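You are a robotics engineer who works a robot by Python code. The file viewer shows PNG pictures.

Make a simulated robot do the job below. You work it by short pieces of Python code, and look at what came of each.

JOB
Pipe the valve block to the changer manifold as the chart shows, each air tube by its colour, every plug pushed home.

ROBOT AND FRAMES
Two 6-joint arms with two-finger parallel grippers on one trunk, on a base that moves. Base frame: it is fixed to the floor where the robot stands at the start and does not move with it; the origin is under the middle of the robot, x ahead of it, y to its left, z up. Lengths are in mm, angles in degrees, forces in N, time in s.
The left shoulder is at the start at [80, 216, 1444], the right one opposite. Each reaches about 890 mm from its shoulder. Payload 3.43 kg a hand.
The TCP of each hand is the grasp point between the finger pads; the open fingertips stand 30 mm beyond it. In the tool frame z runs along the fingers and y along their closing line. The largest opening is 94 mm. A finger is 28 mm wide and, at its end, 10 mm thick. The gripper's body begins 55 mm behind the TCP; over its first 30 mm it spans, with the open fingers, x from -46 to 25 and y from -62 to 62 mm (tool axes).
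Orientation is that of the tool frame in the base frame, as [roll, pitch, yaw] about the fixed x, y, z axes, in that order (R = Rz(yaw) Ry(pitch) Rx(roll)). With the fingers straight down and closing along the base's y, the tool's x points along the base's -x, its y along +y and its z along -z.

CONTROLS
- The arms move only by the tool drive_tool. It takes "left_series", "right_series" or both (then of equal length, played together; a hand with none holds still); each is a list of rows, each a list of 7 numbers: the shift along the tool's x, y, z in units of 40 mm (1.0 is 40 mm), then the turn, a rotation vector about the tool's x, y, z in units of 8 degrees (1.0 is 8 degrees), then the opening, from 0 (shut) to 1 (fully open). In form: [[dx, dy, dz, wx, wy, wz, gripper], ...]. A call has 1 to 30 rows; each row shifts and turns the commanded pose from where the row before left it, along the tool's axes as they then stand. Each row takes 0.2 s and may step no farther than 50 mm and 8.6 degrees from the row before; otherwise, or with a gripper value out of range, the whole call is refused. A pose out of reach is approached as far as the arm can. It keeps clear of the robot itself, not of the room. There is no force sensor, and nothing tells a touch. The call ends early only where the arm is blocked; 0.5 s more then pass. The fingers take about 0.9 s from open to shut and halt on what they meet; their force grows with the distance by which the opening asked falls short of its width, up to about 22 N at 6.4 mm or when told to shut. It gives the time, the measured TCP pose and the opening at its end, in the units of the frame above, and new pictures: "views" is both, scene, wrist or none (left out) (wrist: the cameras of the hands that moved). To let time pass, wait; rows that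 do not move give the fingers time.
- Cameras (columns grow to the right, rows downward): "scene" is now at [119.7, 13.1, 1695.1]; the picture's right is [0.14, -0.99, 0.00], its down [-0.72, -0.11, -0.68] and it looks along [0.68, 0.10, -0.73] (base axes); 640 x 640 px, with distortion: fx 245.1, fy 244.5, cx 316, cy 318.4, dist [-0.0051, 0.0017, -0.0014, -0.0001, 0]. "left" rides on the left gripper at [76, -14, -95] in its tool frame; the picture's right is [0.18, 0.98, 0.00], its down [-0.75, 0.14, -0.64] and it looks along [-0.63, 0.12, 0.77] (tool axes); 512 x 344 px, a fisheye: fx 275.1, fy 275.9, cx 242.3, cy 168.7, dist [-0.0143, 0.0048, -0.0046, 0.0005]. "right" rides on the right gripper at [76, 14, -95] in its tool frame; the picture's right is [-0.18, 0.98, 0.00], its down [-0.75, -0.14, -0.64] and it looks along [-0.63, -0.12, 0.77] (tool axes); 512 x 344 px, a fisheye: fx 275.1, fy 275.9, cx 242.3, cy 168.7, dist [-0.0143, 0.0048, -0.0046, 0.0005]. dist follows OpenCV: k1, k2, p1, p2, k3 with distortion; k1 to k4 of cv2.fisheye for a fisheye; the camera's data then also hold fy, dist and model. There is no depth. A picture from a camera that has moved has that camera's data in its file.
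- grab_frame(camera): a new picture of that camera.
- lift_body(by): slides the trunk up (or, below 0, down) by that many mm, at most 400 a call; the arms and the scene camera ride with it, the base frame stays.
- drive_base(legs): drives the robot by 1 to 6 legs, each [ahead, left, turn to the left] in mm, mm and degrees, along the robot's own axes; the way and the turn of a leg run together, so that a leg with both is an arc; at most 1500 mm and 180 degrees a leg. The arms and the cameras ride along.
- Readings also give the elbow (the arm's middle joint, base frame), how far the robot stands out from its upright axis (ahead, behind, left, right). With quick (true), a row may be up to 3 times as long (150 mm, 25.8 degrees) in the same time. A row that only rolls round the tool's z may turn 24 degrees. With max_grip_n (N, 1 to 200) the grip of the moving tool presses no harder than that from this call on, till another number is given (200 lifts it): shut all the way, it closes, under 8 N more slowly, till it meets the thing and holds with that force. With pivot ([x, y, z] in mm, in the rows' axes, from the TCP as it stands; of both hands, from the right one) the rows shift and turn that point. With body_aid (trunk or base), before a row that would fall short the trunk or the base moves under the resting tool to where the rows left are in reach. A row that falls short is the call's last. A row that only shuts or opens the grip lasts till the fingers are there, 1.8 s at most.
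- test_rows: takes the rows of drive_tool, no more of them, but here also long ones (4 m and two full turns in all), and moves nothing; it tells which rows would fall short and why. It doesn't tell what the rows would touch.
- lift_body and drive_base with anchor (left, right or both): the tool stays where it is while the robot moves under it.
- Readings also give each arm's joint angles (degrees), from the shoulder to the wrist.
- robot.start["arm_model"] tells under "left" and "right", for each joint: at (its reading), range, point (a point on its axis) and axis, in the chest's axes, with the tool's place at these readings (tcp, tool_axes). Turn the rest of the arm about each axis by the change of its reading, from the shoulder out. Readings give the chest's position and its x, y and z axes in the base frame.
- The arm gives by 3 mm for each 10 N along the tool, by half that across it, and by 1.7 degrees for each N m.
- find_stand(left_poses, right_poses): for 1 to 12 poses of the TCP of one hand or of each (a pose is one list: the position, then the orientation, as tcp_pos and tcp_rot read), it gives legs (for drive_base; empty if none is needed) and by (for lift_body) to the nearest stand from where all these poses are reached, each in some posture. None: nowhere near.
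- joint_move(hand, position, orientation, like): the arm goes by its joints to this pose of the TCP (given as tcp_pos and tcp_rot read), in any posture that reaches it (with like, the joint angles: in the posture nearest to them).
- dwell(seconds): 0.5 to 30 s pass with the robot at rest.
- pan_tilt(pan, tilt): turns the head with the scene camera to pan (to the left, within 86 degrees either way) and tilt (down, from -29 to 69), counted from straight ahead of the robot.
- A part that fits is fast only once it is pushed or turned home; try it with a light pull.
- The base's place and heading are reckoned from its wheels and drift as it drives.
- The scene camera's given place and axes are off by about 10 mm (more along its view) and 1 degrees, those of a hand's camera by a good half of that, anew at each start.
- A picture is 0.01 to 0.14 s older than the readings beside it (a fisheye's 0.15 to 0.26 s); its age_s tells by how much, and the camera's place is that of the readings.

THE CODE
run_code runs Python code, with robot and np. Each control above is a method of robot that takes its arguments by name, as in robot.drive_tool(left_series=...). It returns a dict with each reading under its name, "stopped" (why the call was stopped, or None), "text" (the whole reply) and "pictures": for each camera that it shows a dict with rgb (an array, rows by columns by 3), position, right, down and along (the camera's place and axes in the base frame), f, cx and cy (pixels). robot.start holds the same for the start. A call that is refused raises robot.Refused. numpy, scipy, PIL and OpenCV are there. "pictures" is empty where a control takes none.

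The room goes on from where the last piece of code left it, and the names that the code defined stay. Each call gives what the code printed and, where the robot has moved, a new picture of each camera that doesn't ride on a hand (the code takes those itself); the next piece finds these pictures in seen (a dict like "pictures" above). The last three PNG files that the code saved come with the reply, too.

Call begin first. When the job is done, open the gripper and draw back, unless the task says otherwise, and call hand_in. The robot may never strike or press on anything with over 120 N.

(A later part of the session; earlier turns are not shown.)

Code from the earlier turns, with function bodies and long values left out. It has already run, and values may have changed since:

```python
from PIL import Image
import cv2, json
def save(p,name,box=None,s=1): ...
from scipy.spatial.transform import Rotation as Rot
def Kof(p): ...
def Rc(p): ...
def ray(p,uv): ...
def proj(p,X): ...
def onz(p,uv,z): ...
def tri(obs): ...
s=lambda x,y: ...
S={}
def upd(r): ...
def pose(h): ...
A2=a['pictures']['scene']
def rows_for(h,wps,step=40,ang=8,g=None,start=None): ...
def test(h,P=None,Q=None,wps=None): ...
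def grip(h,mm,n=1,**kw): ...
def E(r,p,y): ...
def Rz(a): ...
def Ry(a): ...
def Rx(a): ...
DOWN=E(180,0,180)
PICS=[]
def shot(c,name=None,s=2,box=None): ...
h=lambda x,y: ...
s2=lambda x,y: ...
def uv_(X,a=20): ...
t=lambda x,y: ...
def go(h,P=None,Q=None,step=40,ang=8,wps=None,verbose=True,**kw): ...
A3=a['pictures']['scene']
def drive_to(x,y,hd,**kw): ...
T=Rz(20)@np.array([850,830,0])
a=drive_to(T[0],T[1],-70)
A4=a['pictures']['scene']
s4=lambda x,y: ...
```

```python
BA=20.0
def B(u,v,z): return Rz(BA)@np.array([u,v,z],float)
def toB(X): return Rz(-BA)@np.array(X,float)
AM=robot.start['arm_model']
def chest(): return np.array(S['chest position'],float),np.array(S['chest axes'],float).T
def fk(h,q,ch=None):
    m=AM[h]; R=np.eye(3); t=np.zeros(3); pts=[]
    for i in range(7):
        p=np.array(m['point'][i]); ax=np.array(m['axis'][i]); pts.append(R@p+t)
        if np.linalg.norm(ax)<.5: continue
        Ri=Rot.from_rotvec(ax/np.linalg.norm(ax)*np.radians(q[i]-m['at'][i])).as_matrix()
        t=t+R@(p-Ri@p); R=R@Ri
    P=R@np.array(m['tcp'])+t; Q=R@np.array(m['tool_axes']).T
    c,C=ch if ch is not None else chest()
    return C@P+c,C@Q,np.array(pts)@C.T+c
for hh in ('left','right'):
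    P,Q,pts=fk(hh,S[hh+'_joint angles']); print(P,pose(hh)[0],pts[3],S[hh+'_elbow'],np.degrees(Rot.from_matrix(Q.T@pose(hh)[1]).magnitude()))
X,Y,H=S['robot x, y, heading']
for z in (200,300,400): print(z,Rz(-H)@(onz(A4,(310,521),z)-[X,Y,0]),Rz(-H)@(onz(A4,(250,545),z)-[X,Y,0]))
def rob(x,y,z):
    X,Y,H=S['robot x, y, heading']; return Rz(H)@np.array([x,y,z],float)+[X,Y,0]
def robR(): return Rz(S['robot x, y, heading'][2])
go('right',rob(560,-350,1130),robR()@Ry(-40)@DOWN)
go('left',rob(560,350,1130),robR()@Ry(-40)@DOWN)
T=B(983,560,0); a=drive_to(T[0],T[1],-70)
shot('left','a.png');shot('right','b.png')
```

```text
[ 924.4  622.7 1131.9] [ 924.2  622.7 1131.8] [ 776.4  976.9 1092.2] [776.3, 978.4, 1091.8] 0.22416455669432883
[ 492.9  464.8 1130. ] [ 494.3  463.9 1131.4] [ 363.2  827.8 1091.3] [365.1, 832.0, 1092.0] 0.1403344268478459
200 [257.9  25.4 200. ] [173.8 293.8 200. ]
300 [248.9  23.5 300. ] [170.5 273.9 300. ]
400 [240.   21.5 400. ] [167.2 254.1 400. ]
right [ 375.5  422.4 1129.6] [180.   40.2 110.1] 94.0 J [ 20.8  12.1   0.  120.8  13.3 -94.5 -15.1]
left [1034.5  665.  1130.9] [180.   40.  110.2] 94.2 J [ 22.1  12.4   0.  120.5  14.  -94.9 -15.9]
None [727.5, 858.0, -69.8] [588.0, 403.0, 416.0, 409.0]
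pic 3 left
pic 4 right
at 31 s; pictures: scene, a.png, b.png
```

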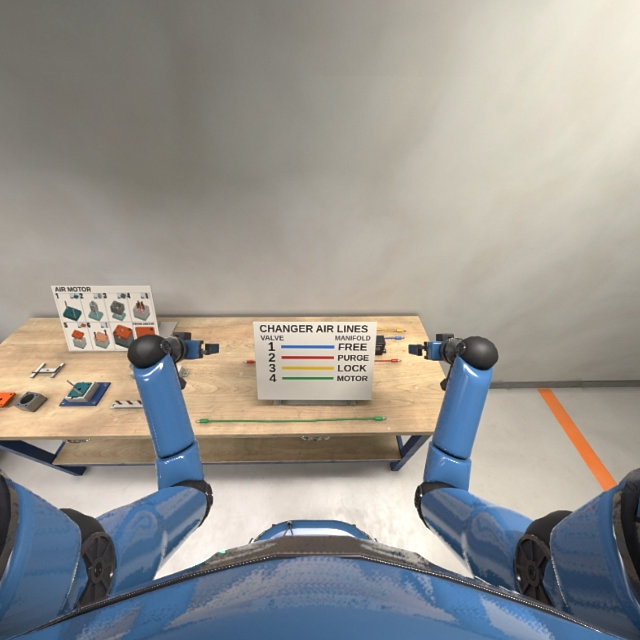

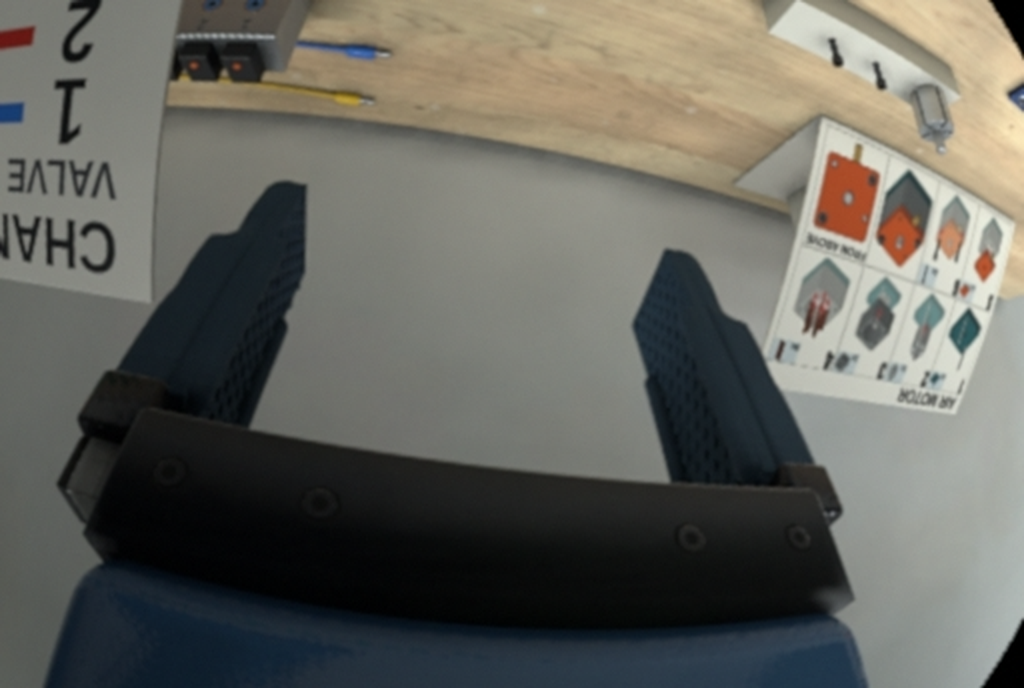

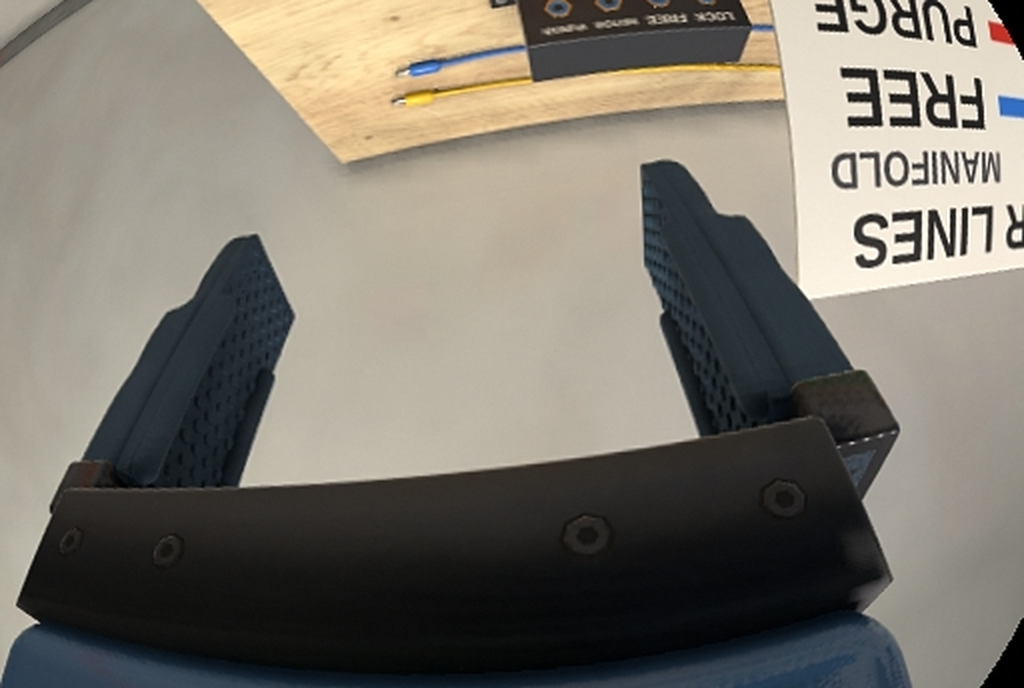

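```python
IDX=[0,1,3,4,5,6]
def fkj(h,q,ch):
    m=AM[h]; R=np.eye(3); t=np.zeros(3); pts=[];axs=[]
    for i in range(7):
        p=np.array(m['point'][i]); ax=np.array(m['axis'][i]); pts.append(R@p+t); axs.append(R@ax)
        if i==2: continue
        Ri=cv2.Rodrigues(ax/np.linalg.norm(ax)*np.radians(q[i]-m['at'][i]))[0]
        t=t+R@(p-Ri@p); R=R@Ri
    P=R@np.array(m['tcp'])+t; Q=R@np.array(m['tool_axes']).T
    c,C=ch
    return C@P+c,C@Q,np.array(pts)@C.T+c,np.array(axs)@C.T
def ik(h,P,Q,q0,ch=None,it=40):
    ch=ch if ch is not None else chest(); q=np.array(q0,float); lo,hi=np.array(AM[h]['range']).T
    for _ in range(it):
        p,R,pts,axs=fkj(h,q,ch)
        e=np.r_[P-p,200*Rot.from_matrix(Q@R.T).as_rotvec()]
        if np.linalg.norm(e)<.2: break
        J=np.array([np.r_[np.cross(axs[i],p-pts[i]),200*axs[i]] for i in IDX]).T
        dq=np.degrees(np.linalg.solve(J.T@J+25*np.eye(6),J.T@e)); dq*=min(1,20/np.abs(dq).max())
        q[IDX]+=dq; q=np.clip(q,lo,hi)
    return q,np.linalg.norm(e),pts
def armspheres(h,P,Q,pts,gap=94):
    # list of (centre, radius) in base frame
    sp=[]
    for a,b,r_,n in ((pts[1],pts[3],60,6),(pts[3],pts[5],50,9),(pts[5],P-Q[:,2]*110,45,4)):
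        for t_ in np.linspace(0,1,n): sp.append([*(a+(b-a)*t_),r_])
    sy=-14 if h=='left' else 14
    loc=[(76,sy,-100,28),(60,sy,-125,28)]+[(x,y,z,20) for x in(-26,5) for y in(-42,0,42) for z in (-75,-100)]
    loc+=[(x,s_*(gap/2+7),z,9) for x in(-6,6) for s_ in(-1,1) for z in(-45,-25,-5,10,22)]
    for x,y,z,r_ in loc: sp.append([*(P+Q@[x,y,z]),r_])
    return np.array(sp)
def boxd(X,c,hs,R=np.eye(3)):
    d=np.abs((X-c)@R)-hs; return np.linalg.norm(np.maximum(d,0),axis=1)+np.minimum(d.max(1),0)
tl=np.degrees(np.arctan2(148,253))
OBS={'panel':(np.array([983,-54,986.]),np.array([208,3,147.]),Rx(tl)),
     'bench':(np.array([1300,-175,785.]),np.array([870,300,20.]),np.eye(3)),
     'wall':(np.array([1300,-600,1000.]),np.array([2000,110,1000.]),np.eye(3)),
     'man':(np.array([795,-240,840.]),np.array([115,22,38.]),np.eye(3)),
     'valve':(np.array([1105,-240,850.]),np.array([110,22,55.]),np.eye(3)),
     'chart2':(np.array([1800,-240,930.]),np.array([210,90,130.]),np.eye(3)),
     'stand':(np.array([983,-100,870.]),np.array([163,47,65.]),np.eye(3))}
def clear(h,P,Q,pts,gap=94):
    sp=armspheres(h,P,Q,pts,gap); X=sp[:,:3]@Rz(BA)
    return {k:float((boxd(X,*v)-sp[:,3]).min()) for k,v in OBS.items()}
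def plan(h,wps,gap=None,ch=None,q0=None,start=None,pr=True):
    p,R=start if start is not None else pose(h); q=np.array(q0 if q0 is not None else S[h+'_joint angles'],float)
    gap=S[h+'_finger_gap'] if gap is None else gap
    best={};emax=0;jump=0
    for P,Q in wps:
        P=p if P is None else np.array(P,float);Q=R if Q is None else Q
        rv=Rot.from_matrix(R.T@Q).as_rotvec(); n=int(max(1,np.linalg.norm(P-p)/20,np.degrees(np.linalg.norm(rv))/5))
        for i in range(1,n+1):
            Pi=p+(P-p)*i/n;Qi=R@Rot.from_rotvec(rv*i/n).as_matrix()
            qn,e,pts=ik(h,Pi,Qi,q,ch); jump=max(jump,np.abs(qn-q).max()); q=qn; emax=max(emax,e)
            for k,v in clear(h,Pi,Qi,pts,gap).items(): best[k]=min(best.get(k,1e9),v)
        p,R=P,Q
        if pr: print('  wp q',q,'err %.1f'%e)
    if pr: print('  emax %.1f jump %.0f'%(emax,jump),{k:round(v) for k,v in best.items() if v<120})
    return emax,best,q
RB=lambda a: Rz(BA+a)
T=B(983,490,0); a=drive_to(T[0],T[1],-70)
wr=[(B(630,-90,1020),RB(-90)@DOWN),(B(630,-130,960),RB(0)@DOWN)]
wl=[(B(1340,-90,1020),RB(-90)@DOWN),(B(1340,-130,960),RB(-180)@DOWN)]
plan('right',wr);plan('left',wl)
```

```text
None [757.4, 800.2, -69.8] [586.0, 352.0, 417.0, 409.0]
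  wp q [  15.8   30.4    0.    79.7   -0.1 -110.1  -15.5] err 0.0
  wp q [  14.7   36.4    0.    58.3   -0.1  -94.9 -104.4] err 0.1
  emax 0.1 jump 7 {'panel': 75, 'man': 73}
  wp q [  14.9   30.6    0.    79.3   -0.  -110.   -15.2] err 0.0
  wp q [  13.8   36.7    0.    57.7   -0.   -94.6 -104.1] err 0.1
  emax 0.1 jump 7 {'panel': 80, 'valve': 119}
at 33 s; pictures: scene
```

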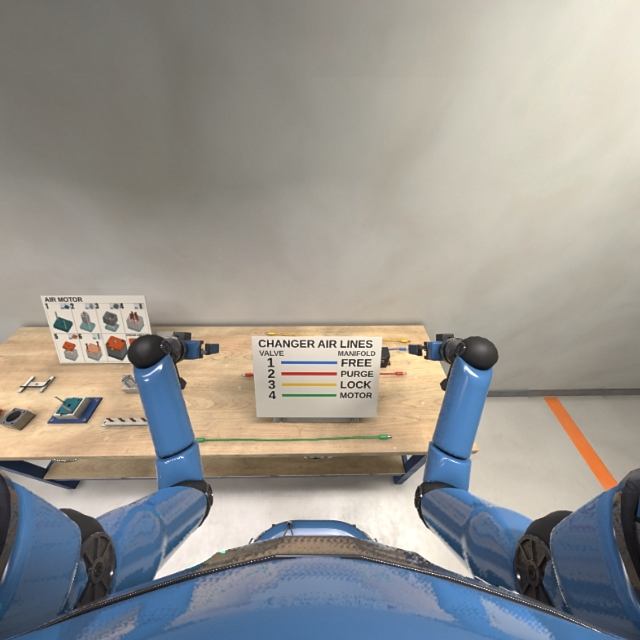

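```python
go('right',wps=wr[:1]);shot('right')
go('right',wps=wr[1:]);shot('right','b.png')
go('left',wps=wl[:1]);shot('left')
go('left',wps=wl[1:]);shot('left','a.png')
Image.fromarray(np.hstack([PICS[5]['rgb'],PICS[7]['rgb']])).resize((1536,516),Image.LANCZOS).save('c.png')
```

```text
right [ 624.5  127.1 1020.1] [179.8  -0.3 110. ] 94.0 J [  15.9   30.3    0.    79.9    0.  -110.5  -15.8]
pic 5 right
right [636.5  93.8 959. ] [-179.9   -0.2 -159.8] 94.0 J [  14.8   35.     0.    60.8   -0.1  -95.6 -104.7]
pic 6 right
left [1290.4  373.  1019.8] [-179.9   -0.3  110. ] 94.2 J [  15.    29.9    0.    80.9    0.1 -111.   -15.2]
pic 7 left
left [1302.9  337.8  960.2] [179.5   0.1  19.9] 94.2 J [  13.9   35.     0.    61.3    0.2  -96.  -104.2]
pic 8 left
at 43 s; pictures: scene, b.png, a.png, c.png
```

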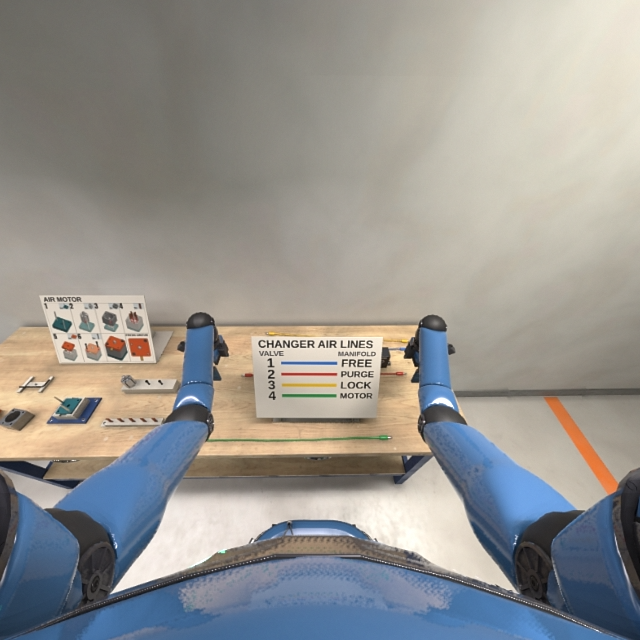

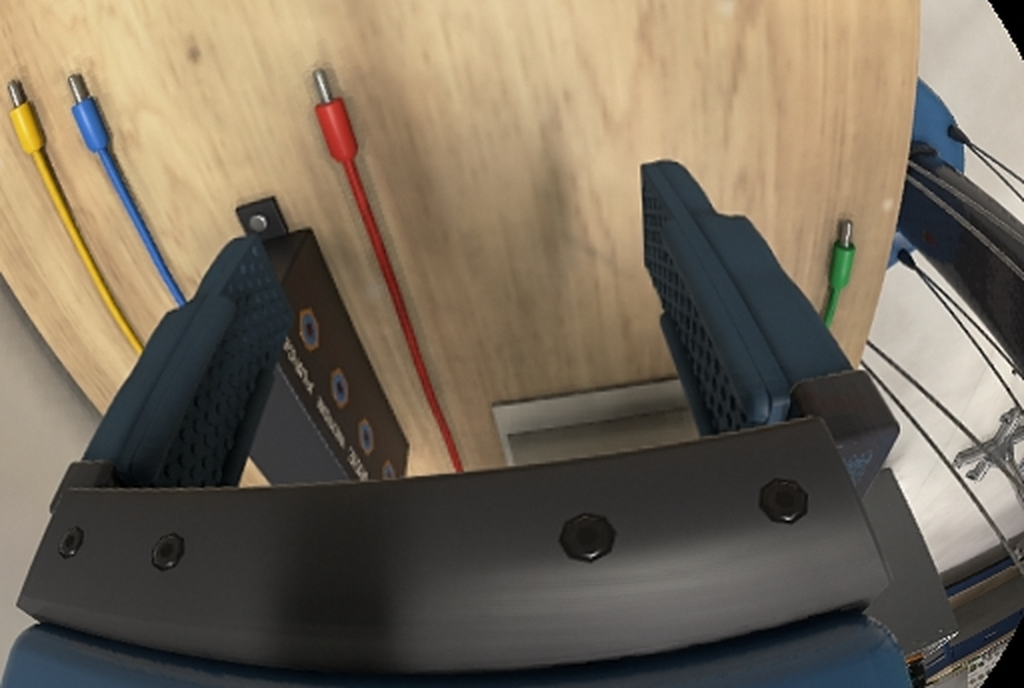

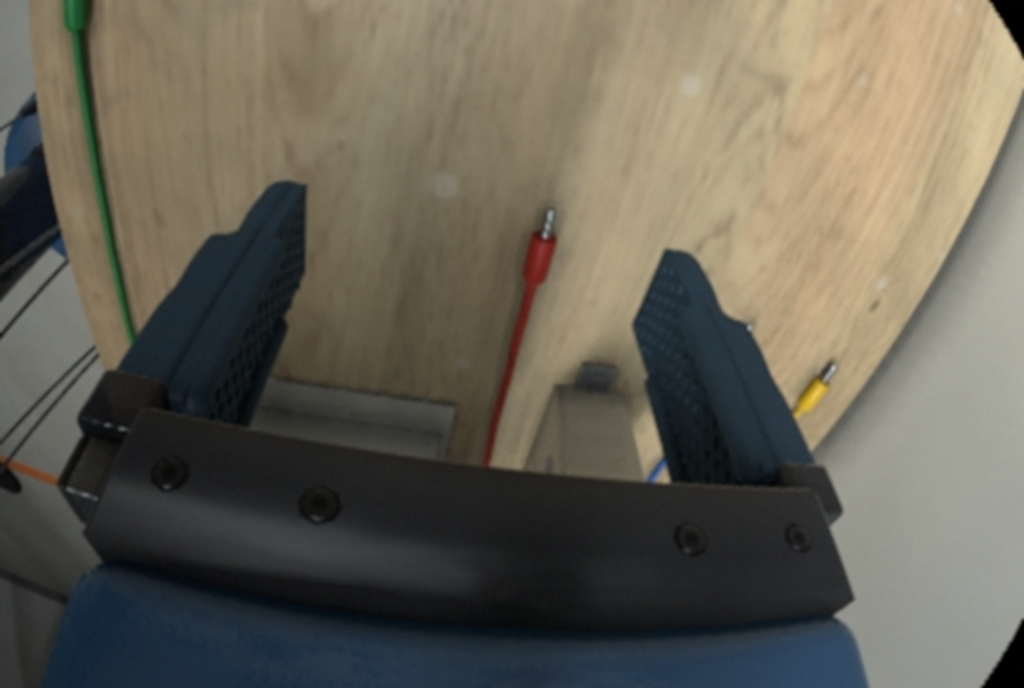

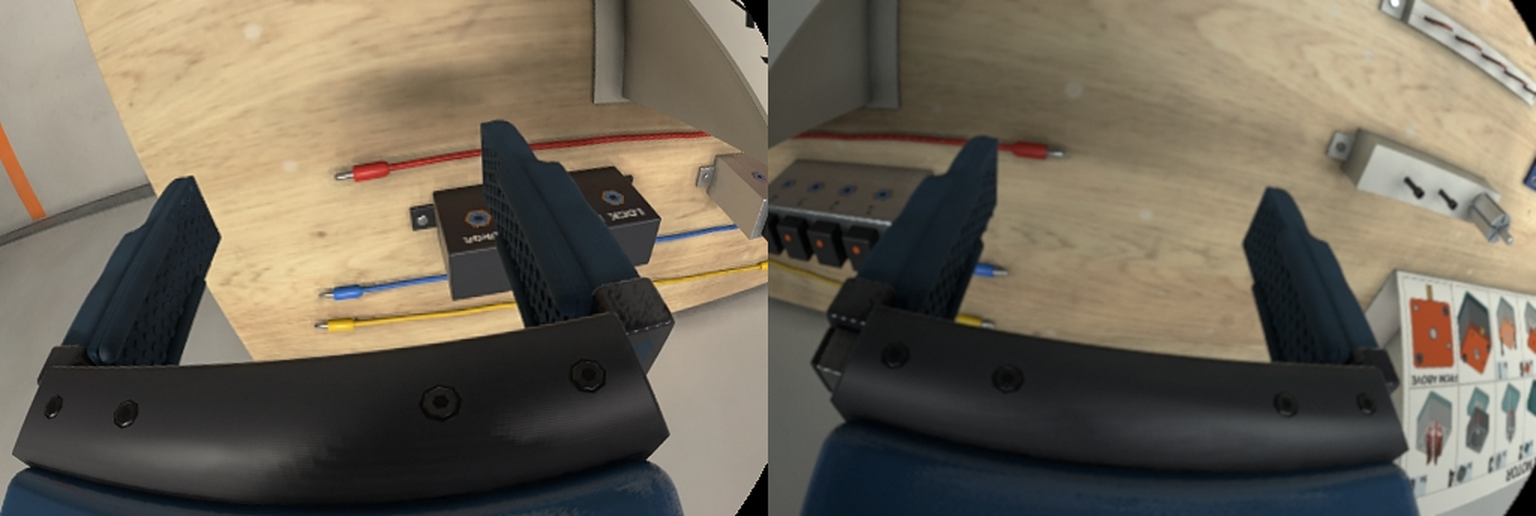

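```python
wr=[(B(650,-140,960),RB(-10)@Ry(-35)@DOWN)]
wl=[(B(1320,-140,960),RB(-170)@Ry(-35)@DOWN)]
e1=plan('right',wr);e2=plan('left',wl)
if e1[0]<2 and e2[0]<2:
    go('right',wps=wr);p=shot('right','b.png')
    go('left',wps=wl);p=shot('left','a.png')
```

```text
wp q [  24.3   41.6    0.    42.8   33.9  -93.3 -104.7] err 0.0
  emax 0.0 jump 5 {'panel': 101, 'man': 63}
  wp q [  23.4   41.8    0.    42.4   33.9  -93.  -104.6] err 0.0
  emax 0.0 jump 5 {'panel': 104, 'valve': 98}
right [658.7  91.5 957.6] [-179.8   35.3 -170. ] 94.0 J [  24.4   42.     0.    41.6   34.1  -92.9 -105.4]
pic 9 right
left [1288.8  318.9  960.1] [-179.8   34.6   30.4] 94.2 J [  23.2   41.9    0.    42.5   33.5  -92.7 -104. ]
pic 10 left
at 46 s; pictures: scene, b.png, a.png
```

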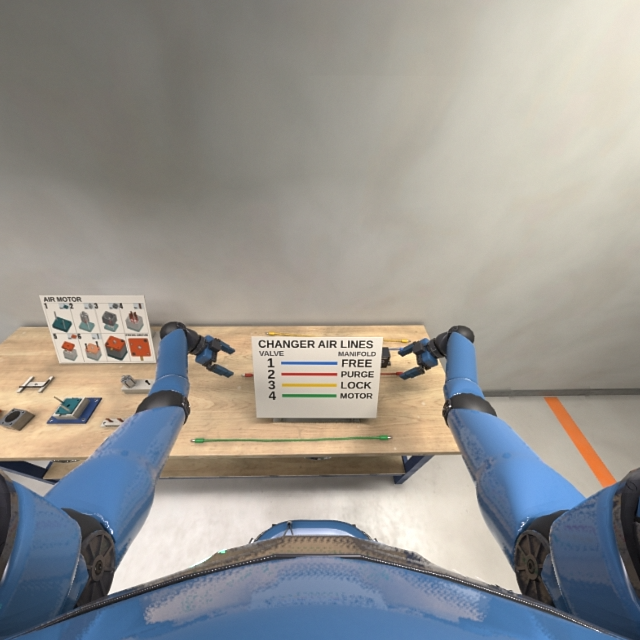

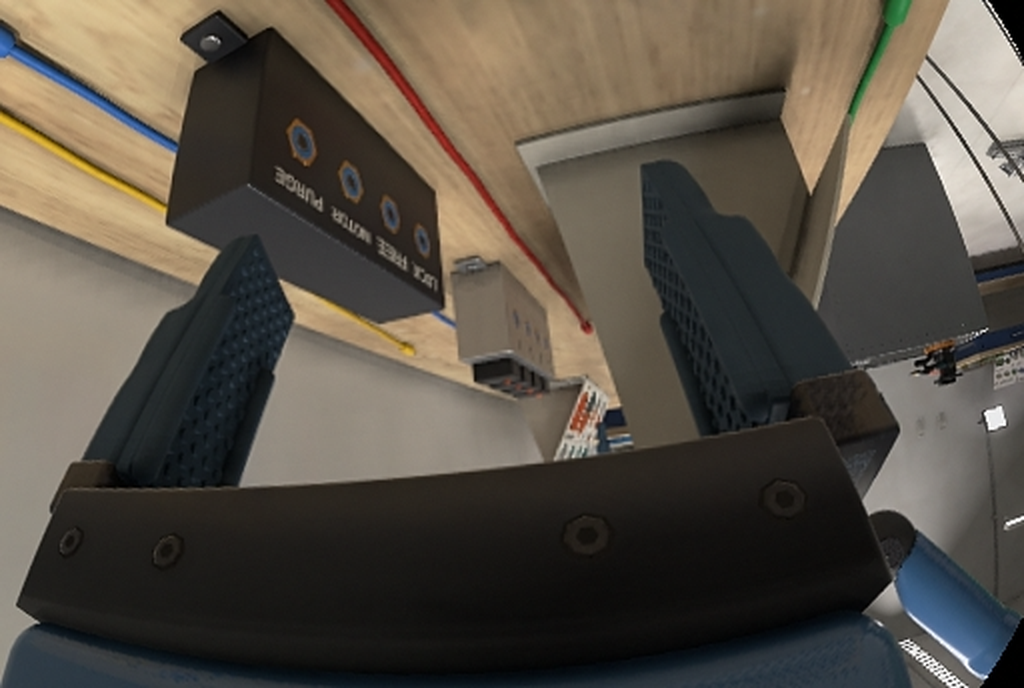

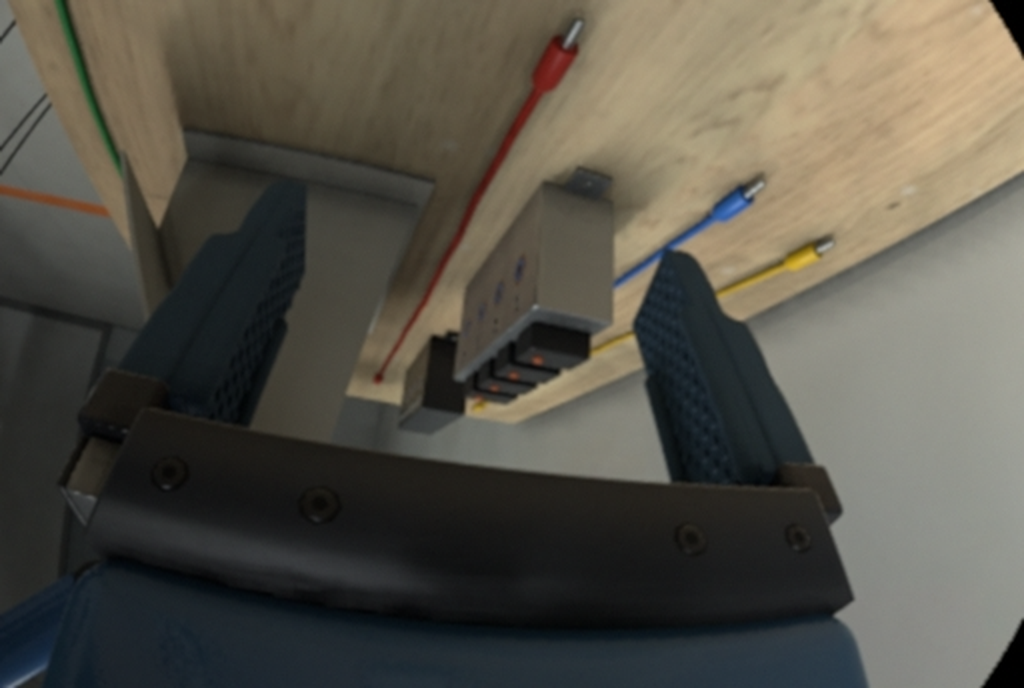

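```python
c5=lambda x,y:((x+.5)/1.5-.5,(y+.5)/1.5-.5)
c7=lambda x,y:((x-768+.5)/1.5-.5,(y+.5)/1.5-.5)
P=PICS
def T_(n,o):
    X,e=tri(o); print(n,toB(X),e); return toB(X)
T_('PURGE',[(P[5],c5(478,218)),(P[6],h(308,329)),(P[9],h(302,141))])
T_('MOTOR',[(P[6],h(339,387)),(P[9],h(351,181))])
T_('FREE',[(P[6],h(366,437)),(P[9],h(390,213))])
T_('LOCK',[(P[5],c5(612,197)),(P[9],h(422,239))])
T_('screw',[(P[5],c5(422,218)),(P[6],h(259,223)),(P[9],h(210,43))])
T_('plate rear R',[(P[5],c5(594,102)),(P[6],h(493,404)),(P[9],h(516,144))])
T_('gusset rear R',[(P[5],c5(624,97)),(P[6],h(507,435)),(P[9],h(537,167))])
T_('man top front R',[(P[5],c5(445,252)),(P[9],h(250,184))])
T_('man top back R',[(P[5],c5(452,300)),(P[9],h(166,222))])
T_('man top front L',[(P[5],c5(662,217)),(P[9],h(444,306))])
T_('red tip',[(P[5],c5(335,177)),(P[6],h(319,70))])
T_('V1',[(P[7],c7(883,194)),(P[10],h(519,270))])
T_('V2',[(P[7],c7(848,190)),(P[10],h(499,294))])
T_('V3',[(P[7],c7(817,186)),(P[10],h(482,312))])
T_('plate rear L',[(P[7],c7(899,106)),(P[8],h(456,406)),(P[10],h(435,182))])
T_('red tip L',[(P[7],c7(1066,155)),(P[8],h(551,209)),(P[10],h(579,20))])
for n,p,q in [('plate front R',9,h(785,90)),('plate front L',10,h(184,131))]: print(n,toB(onz(P[p],q,808)))
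for n,p,q,u in [('gus',9,h(620,420),850),('gusfront',9,h(779,118),850),('gusfront2',9,h(811,195),850),('panelbot',9,h(849,120),777)]:
    o,d=ray(P[p],q);o=toB(o);d=toB(d);print(n,o+d*(u-o[0])/d[0])
save(P[5],'a.png',(190,0,512,220),4);save(P[7],'b.png',(0,0,260,220),4)
```

```text
PURGE [ 704.7 -232.7  836.2] [array([1.9, 5.7]), array([ 3.9, -4. ]), array([ 1.7, -1.4])]
MOTOR [ 759.9 -241.5  827.9] [array([0.4, 0.1]), array([-0.4,  0. ])]
FREE [ 808.6 -242.   825.5] [array([0.1, 0. ]), array([-0.1,  0. ])]
LOCK [ 835.9 -228.9  832.3] [array([0.3, 3.5]), array([ 2.7, -2.5])]
screw [ 659.  -258.6  791.4] [array([2.1, 6.2]), array([ 4. , -4.5]), array([ 2.9, -2. ])]
plate rear R [ 839.3 -159.8  777.4] [array([1.9, 5.1]), array([ 2.3, -1.5]), array([ 1.7, -2.1])]
gusset rear R [ 873.7 -154.7  778.3] [array([1.8, 4.5]), array([ 2.4, -1.7]), array([ 1. , -1.5])]
man top front R [ 666.7 -224.5  879.5] [array([-0.2,  4.4]), array([ 4.9, -4.7])]
man top back R [ 670.1 -278.7  877.1] [array([-0.4,  2.7]), array([ 2.9, -2.9])]
man top front L [ 874.8 -232.6  866.7] [array([0.1, 3.6]), array([ 2.5, -2.4])]
red tip [ 587.1 -199.5  784.8] [array([3.4, 4.2]), array([ 5.3, -5.5])]
V1 [1150.7 -204.1  862. ] [array([-0.5,  5.4]), array([-4.2, -3.9])]
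V2 [1114.6 -204.1  864.7] [array([-0.4,  6.3]), array([-4.6, -4.2])]
V3 [1078.2 -204.1  866. ] [array([-0.4,  6.9]), array([-4.8, -4.3])]
plate rear L [1149.3 -145.8  813.3] [array([0.2, 5.4]), array([-0.6,  4.1]), array([-3.9, -6.5])]
red tip L [1300.2 -169.2  816. ] [array([0.3, 2.4]), array([-0.9,  3.5]), array([-1.3, -5. ])]
plate front R [799.3   7.9 808. ]
plate front L [1127.    14.5  808. ]
gus [ 850.  -128.   966.6]
gusfront [850.   16.7 794.4]
gusfront2 [850.   18.1 853.8]
panelbot [777.   27.3 847.7]
at 46 s; pictures: a.png, b.png
```

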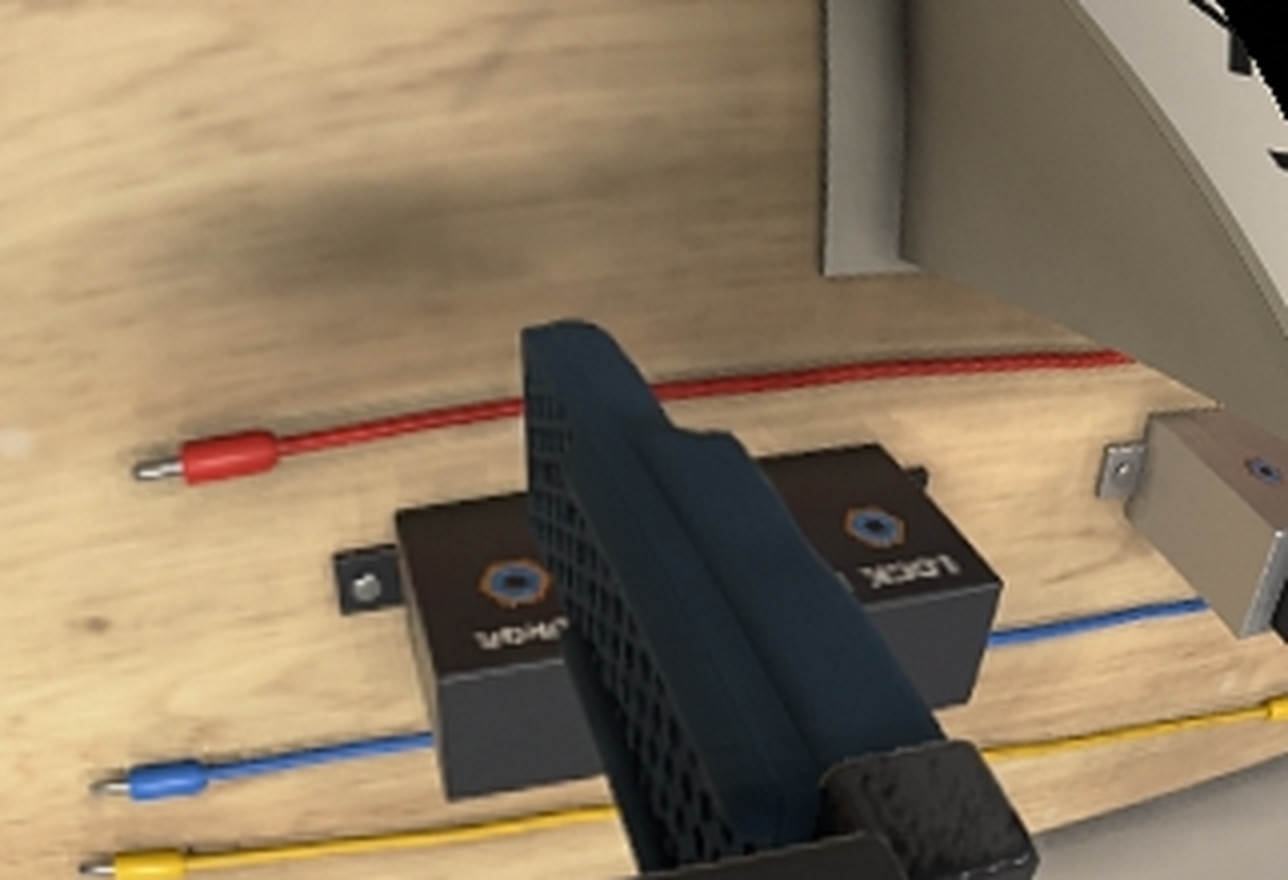

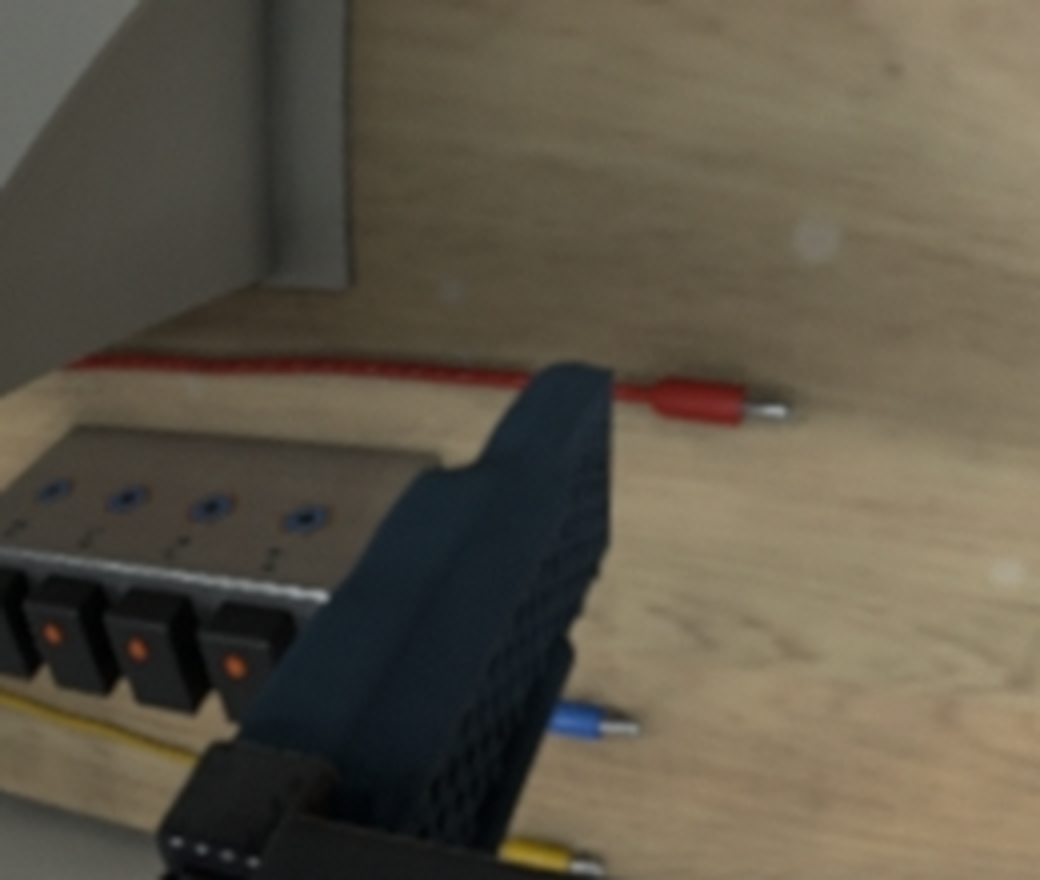

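```python
import time
def safe_go(h,wps,minc=25,skip=(),**kw):
    e,best,q=plan(h,wps,pr=False)
    bad={k:round(v) for k,v in best.items() if v<minc and k not in skip}
    if e>2 or bad: print('NOT RUN err %.1f'%e,bad,q); return False
    return go(h,wps=wps,**kw)
def shotq(c):
    r=robot.grab_frame(camera=c); p=dict(r['pictures'][c]); p['cam']=c
    if c!='scene': p['tcp']=pose(c); p['q']=list(S[c+'_joint angles']); p['ch']=chest()
    p['base']=list(S['robot x, y, heading']); PICS.append(p); return p
CAL={'right':[5,6,9],'left':[7,8,10]}
RP=[(600,-100,930,-20,-15),(600,-60,920,-60,0),(620,-20,930,-90,0),(640,-20,930,-130,0),(660,-60,940,-170,10),(660,-20,950,-215,0),(620,40,900,-90,-10),(560,-20,900,-45,-20),(580,-90,880,-90,10),(540,-60,980,-10,10)]
for u,v,z,yaw,tilt in RP:
    if safe_go('right',[(B(u,v,z),RB(yaw)@Ry(tilt)@DOWN)],verbose=False):
        robot.dwell(seconds=0.5); shotq('right'); CAL['right'].append(len(PICS)-1)
for u,v,z,yaw,tilt in RP:
    if safe_go('left',[(B(1966-u,v,z+15),RB(-180-yaw)@Ry(tilt)@DOWN)],verbose=False):
        robot.dwell(seconds=0.5); shotq('left'); CAL['left'].append(len(PICS)-1)
print(CAL)
def sheet(ids,name,cols=4,s=0.75):
    ims=[PICS[i]['rgb'] for i in ids]
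    while len(ims)%cols: ims.append(ims[0]*0)
    save(np.vstack([np.hstack(ims[i:i+cols]) for i in range(0,len(ims),cols)]),name,s=s)
sheet(CAL['right'][3:],'a.png');sheet(CAL['left'][3:],'b.png')
```

```text
{'right': [5, 6, 9, 11, 12, 13, 14, 15, 16, 17, 18, 19, 20], 'left': [7, 8, 10, 21, 22, 23, 24, 25, 26, 27, 28, 29, 30]}
at 94 s; pictures: scene, a.png, b.png
```

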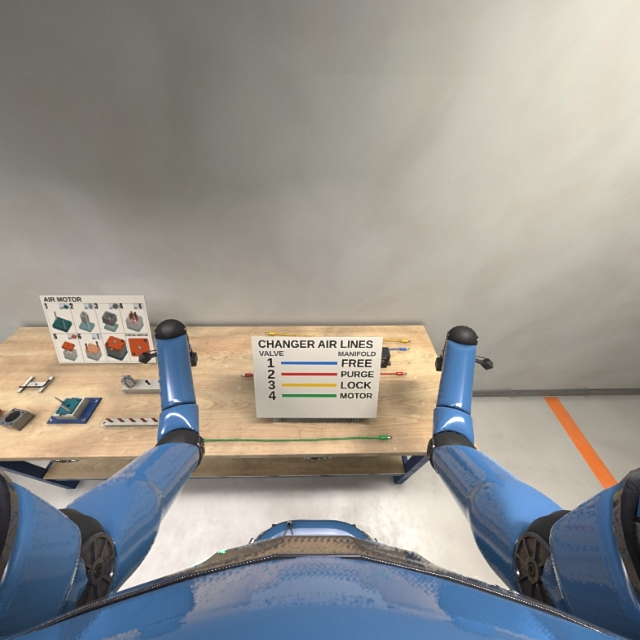

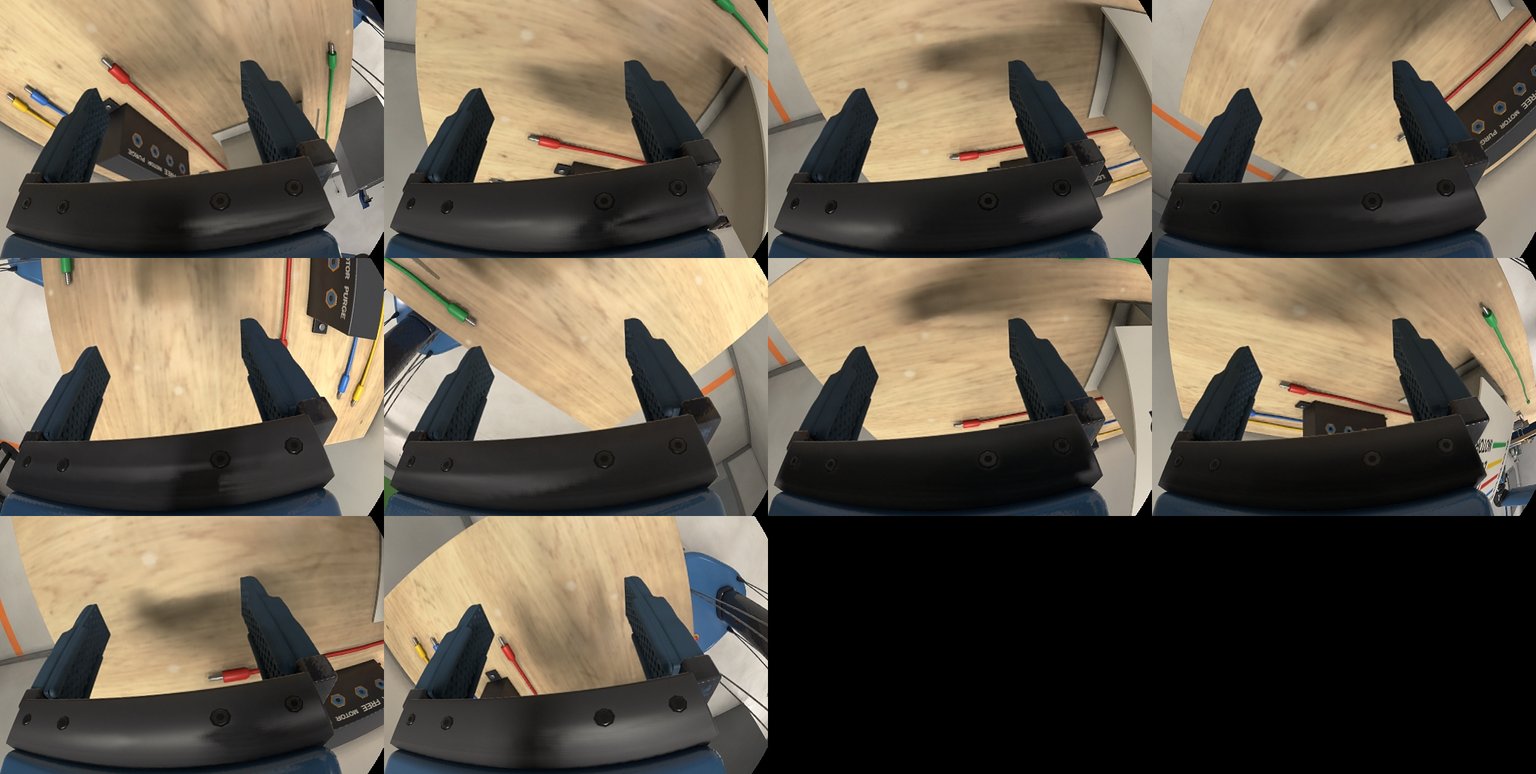

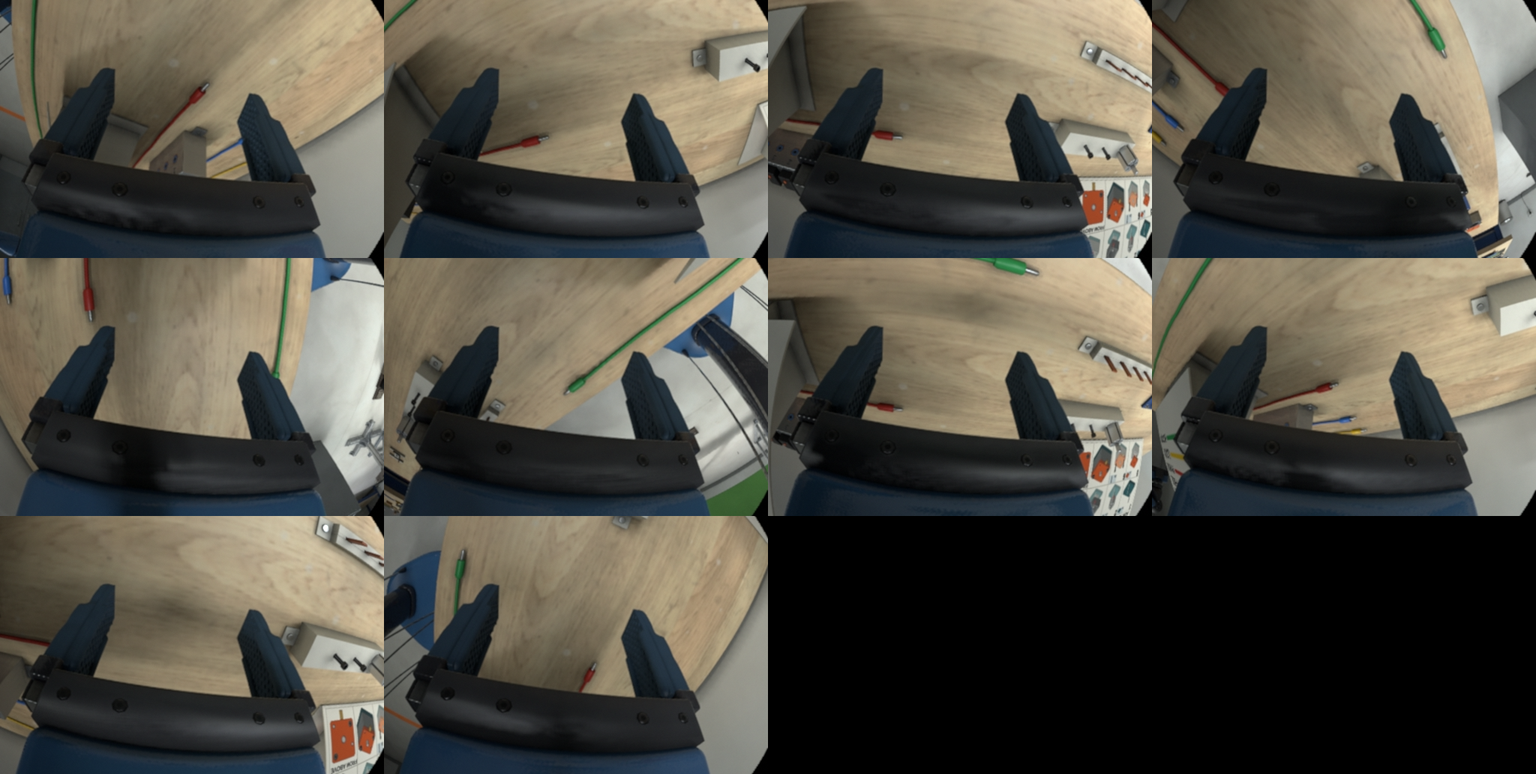

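```python
from scipy.optimize import least_squares
def rays_cam(p,uv):
    uv=np.atleast_2d(np.array(uv,float)); x=(uv[:,0]-p['cx'])/p['f']; y=(uv[:,1]-p['cy'])/p['fy']; td=np.hypot(x,y)+1e-12; t=td.copy(); k=p['dist']
    for _ in range(15): t=td/(1+k[0]*t**2+k[1]*t**4+k[2]*t**6+k[3]*t**8)
    return np.c_[x/td*np.sin(t),y/td*np.sin(t),np.cos(t)]
HE={'left':np.zeros(6),'right':np.zeros(6)}
def corr(p,x=None,dx=None):
    # camera with corrected mount (x: shift in tool axes, turn in tool axes in degrees); dx: pose correction of this view
    if p['cam']=='scene' or p.get('done'): return p
    x=HE[p['cam']] if x is None else x
    P,Q=p['tcp']; q=dict(p); R=Rc(p); pos=np.array(p['position'])+Q@x[:3]
    R=Q@Rot.from_rotvec(np.radians(x[3:])).as_matrix()@Q.T@R
    if dx is not None:
        D=Rot.from_rotvec(np.radians(dx[3:])).as_matrix(); pos=P+D@(pos-P)+dx[:3]; R=D@R
    q['position']=pos; q['right'],q['down'],q['along']=R.T; q['done']=True; return q
MASK={}
m=np.zeros((344,512),np.uint8); cv2.fillPoly(m,[np.array([(0,260),(25,228),(75,155),(112,112),(134,112),(152,158),(124,238),(342,213),(316,135),(316,76),(342,76),(378,104),(425,182),(455,205),(452,344),(0,344)])],1); MASK['right']=m==0
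m=np.zeros((344,512),np.uint8); cv2.fillPoly(m,[np.array([(22,240),(38,190),(100,114),(135,86),(157,86),(157,140),(130,208),(330,236),(312,160),(330,120),(348,122),(378,158),(425,240),(445,344),(10,344)])],1); MASK['left']=m==0
def ortho(p,u0,u1,v0,v1,z,res=1.0,mask=True):
    us=np.arange(u0,u1,res);vs=np.arange(v0,v1,res); U,V=np.meshgrid(us,vs)
    X=np.c_[U.ravel(),V.ravel(),np.full(U.size,z)]@Rz(BA).T
    uv=proj(p,X).astype(np.float32).reshape(*U.shape,2)
    im=cv2.remap(p['rgb'],uv[...,0],uv[...,1],cv2.INTER_CUBIC)
    mk=cv2.remap((MASK[p['cam']] if mask and p['cam'] in MASK else np.ones(p['rgb'].shape[:2])).astype(np.uint8),uv[...,0],uv[...,1],cv2.INTER_NEAREST)>0
    return im,mk
def matches(cams,box,z,srch):
    O=[]
    for p in cams:
        im,mk=ortho(p,*box,z); f=im.astype(np.float32); 
        wood=(f[...,0]>f[...,2]*1.12)&(f[...,0]<f[...,2]*2.0)&(f[...,1]<f[...,0]*1.02)&(f[...,1]>f[...,0]*.7)&(f[...,0]>55)
        g=np.log(f.mean(2)+5); g=cv2.GaussianBlur(g,(0,0),1.0)-cv2.GaussianBlur(g,(0,0),5)
        ok=cv2.erode((mk&cv2.medianBlur(wood.astype(np.uint8),5).astype(bool)).astype(np.uint8),np.ones((7,7),np.uint8))>0
        g[~ok]=0; O.append((g,ok))
    out=[];w=20
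    H,W=O[0][0].shape
    for i in range(len(cams)):
        for j in range(i+1,len(cams)):
            for y in range(w+srch,H-w-srch,25):
                for x in range(w+srch,W-w-srch,25):
                    if O[i][1][y-w:y+w+1,x-w:x+w+1].mean()<.98 or O[j][1][y-w:y+w+1,x-w:x+w+1].mean()<.98: continue
                    c=cv2.matchTemplate(O[j][0][y-w-srch:y+w+srch+1,x-w-srch:x+w+srch+1],O[i][0][y-w:y+w+1,x-w:x+w+1],cv2.TM_CCOEFF_NORMED)
                    _,mx,_,(a,b)=cv2.minMaxLoc(c)
                    if mx<.6 or a in(0,2*srch) or b in (0,2*srch): continue
                    da=.5*(c[b,a-1]-c[b,a+1])/(c[b,a-1]-2*mx+c[b,a+1]); db=.5*(c[b-1,a]-c[b+1,a])/(c[b-1,a]-2*mx+c[b+1,a])
                    out.append((i,j,*proj(cams[i],B(box[0]+x,box[2]+y,z)),*proj(cams[j],B(box[0]+x+a+da-srch,box[2]+y+b+db-srch,z))))
    return np.array(out)
def calib(hd,ids,box,z=803,its=(16,8,4)):
    n=len(ids); x=np.r_[HE[hd],z,np.zeros(6*n)]
    for srch in its:
        cams=[corr(PICS[k],x[:6],x[7+6*i:13+6*i]) for i,k in enumerate(ids)]
        M=matches(cams,box,x[6],srch); I=M[:,0].astype(int);J=M[:,1].astype(int)
        d1=rays_cam(cams[0],M[:,2:4]);d2=rays_cam(cams[0],M[:,4:6])
        def res(x):
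            cs=[corr(PICS[k],x[:6],x[7+6*i:13+6*i]) for i,k in enumerate(ids)]
            Rs=np.array([Rc(c) for c in cs]);Ps=np.array([c['position'] for c in cs])
            def hit(I,d):
                D=np.einsum('nij,nj->ni',Rs[I],d); return (Ps[I]+D*((x[6]-Ps[I][:,2])/D[:,2])[:,None])[:,:2]
            r=(hit(I,d1)-hit(J,d2)).ravel()/1.0
            r=np.sign(r)*np.sqrt(np.log1p(r**2))
            return np.r_[r,x[:3]/6,x[3:6]/.7,(x[7:].reshape(-1,6)/[.5,.5,.5,.2,.2,.2]).ravel()]
        s_=least_squares(res,x); x=s_.x
        cov=np.linalg.inv(s_.jac.T@s_.jac)
        print(hd,len(M),np.round(x[:7],2).tolist(),'med',np.median(np.abs(s_.fun[:2*len(M)])).round(2),'sd',np.sqrt(np.diag(cov))[:7].round(2).tolist(),'pose rms',x[7:].reshape(-1,6).std(0).round(2).tolist())
    return x
t0=time.time()
xr=calib('right',CAL['right'],(430,830,-330,130)); print(time.time()-t0)
xl=calib('left',CAL['left'],(1130,1600,-330,130))
```

```text
right 885 [-9.24, 6.67, 7.9, -0.16, -0.51, -0.09, 798.26] med 0.17 sd [0.45, 0.48, 1.06, 0.08, 0.08, 0.17, 0.97] pose rms [0.54, 0.56, 0.5, 0.1, 0.11, 0.09]
right 1366 [-9.37, 6.8, 8.12, -0.15, -0.51, -0.08, 798.32] med 0.12 sd [0.37, 0.39, 0.99, 0.07, 0.07, 0.16, 0.93] pose rms [0.62, 0.6, 0.68, 0.08, 0.1, 0.09]
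right 1414 [-9.49, 6.87, 8.14, -0.15, -0.48, -0.04, 798.25] med 0.11 sd [0.37, 0.38, 0.97, 0.07, 0.07, 0.16, 0.92] pose rms [0.64, 0.61, 0.65, 0.09, 0.1, 0.09]
17.520225763320923
left 1883 [0.93, 1.66, -7.83, 0.24, 0.01, -0.2, 802.9] med 0.14 sd [0.4, 0.41, 0.99, 0.06, 0.06, 0.16, 0.93] pose rms [0.61, 0.83, 0.81, 0.21, 0.38, 0.28]
left 2209 [0.66, 1.57, -6.77, 0.26, 0.05, -0.23, 802.2] med 0.12 sd [0.38, 0.39, 0.93, 0.06, 0.06, 0.16, 0.9] pose rms [0.55, 0.81, 0.73, 0.28, 0.51, 0.36]
left 2255 [0.66, 1.44, -6.7, 0.25, 0.05, -0.27, 802.18] med 0.11 sd [0.38, 0.39, 0.94, 0.06, 0.06, 0.16, 0.9] pose rms [0.57, 0.83, 0.75, 0.27, 0.52, 0.36]
at 94 s; pictures: none, as the robot has not moved
```

```python
np.set_printoptions(precision=2)
print(xl[7:].reshape(-1,6));print(xr[7:].reshape(-1,6))
HE['right']=xr[:6].copy();HE['left']=xl[:6].copy()
FP={}
for hd in('right','left'):
    for g in (0,40,94):
        grip(hd,g); robot.dwell(seconds=.5); FP[hd,g]=shotq(hd); FP[hd,g]['gap']=S[hd+'_finger_gap']
def draw(p,pts,name=None,box=None,s=3,lines=None):
    im=Image.fromarray(p['rgb']); box=box or (0,0,im.width,im.height); im=np.array(im.crop(box).resize(((box[2]-box[0])*s,(box[3]-box[1])*s),Image.LANCZOS))
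    f=lambda X:(np.atleast_2d(proj(corr(p),X))+.5-box[:2])*s-.5
    if len(pts):
        for q in f(pts): cv2.circle(im,(int(round(q[0]*8)),int(round(q[1]*8))),16,(255,0,255),-1,cv2.LINE_AA,3)
    for L in lines or []:
        cv2.polylines(im,[np.round(f(L)*8).astype(np.int32)],False,(0,255,0),1,cv2.LINE_AA,3)
    if name: Image.fromarray(im).save(name)
    return im
for hd,nm in(('right','a.png'),('left','b.png')):
    ims=[]
    for g in (0,40,94):
        p=FP[hd,g];P_,Q_=p['tcp'];gp=p['gap']
        ims.append(draw(p,[P_+Q_@[x,s_*gp/2,z] for x,z in((14,30),(-14,30),(0,30),(0,0),(14,0)) for s_ in(-1,1)],box=(90,50,410,250),s=3))
    Image.fromarray(np.vstack(ims)).save(nm)
```

```text
[[ 0.28 -1.82 -0.67 -0.13 -0.16  0.15]
 [-0.02 -0.39  0.09 -0.13  0.17  0.06]
 [ 0.78  1.81 -0.97  0.83 -1.87 -1.26]
 [-0.39 -0.52  0.94 -0.23  0.24  0.1 ]
 [-0.57  0.29 -0.67 -0.15  0.02  0.09]
 [ 0.73  0.44 -0.87 -0.03 -0.1   0.14]
 [ 0.74  0.1  -0.03  0.09 -0.12  0.  ]
 [-1.02 -0.56  0.29  0.   -0.05  0.15]
 [-0.43  0.21  0.04  0.18 -0.1   0.14]
 [-0.19  0.55 -0.27 -0.18 -0.06  0.06]
 [-0.65 -0.85  1.86 -0.22  0.13  0.07]
 [ 0.2   0.58 -0.04 -0.07 -0.09  0.12]
 [ 0.52  0.15  0.3  -0.14  0.2   0.11]]
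[[ 1.01 -1.01 -0.96  0.06 -0.26  0.1 ]
 [-0.27 -0.12  1.75  0.02 -0.14 -0.23]
 [-0.   -0.25 -0.05 -0.11  0.08 -0.07]
 [-0.15  0.82  0.13 -0.01 -0.14  0.06]
 [-0.82  0.74 -0.09  0.24 -0.01  0.09]
 [-0.31 -1.   -0.49 -0.07 -0.06 -0.05]
 [-0.21  0.87  0.17  0.01  0.03 -0.01]
 [ 0.07 -0.6  -0.76 -0.04 -0.11  0.06]
 [ 0.67  0.19 -0.24  0.12 -0.11 -0.14]
 [-1.34 -0.11 -0.34  0.02  0.08  0.04]
 [ 1.01  0.6   0.68 -0.04 -0.04  0.06]
 [ 0.3   0.02  0.1   0.    0.09  0.01]
 [ 0.04 -0.16  0.12 -0.12 -0.07  0.01]]
right gap 0.0 None
right gap 39.8 None
right gap 94.0 None
left gap 0.0 None
left gap 40.1 None
left gap 93.7 None
at 105 s; pictures: scene, a.png, b.png
```

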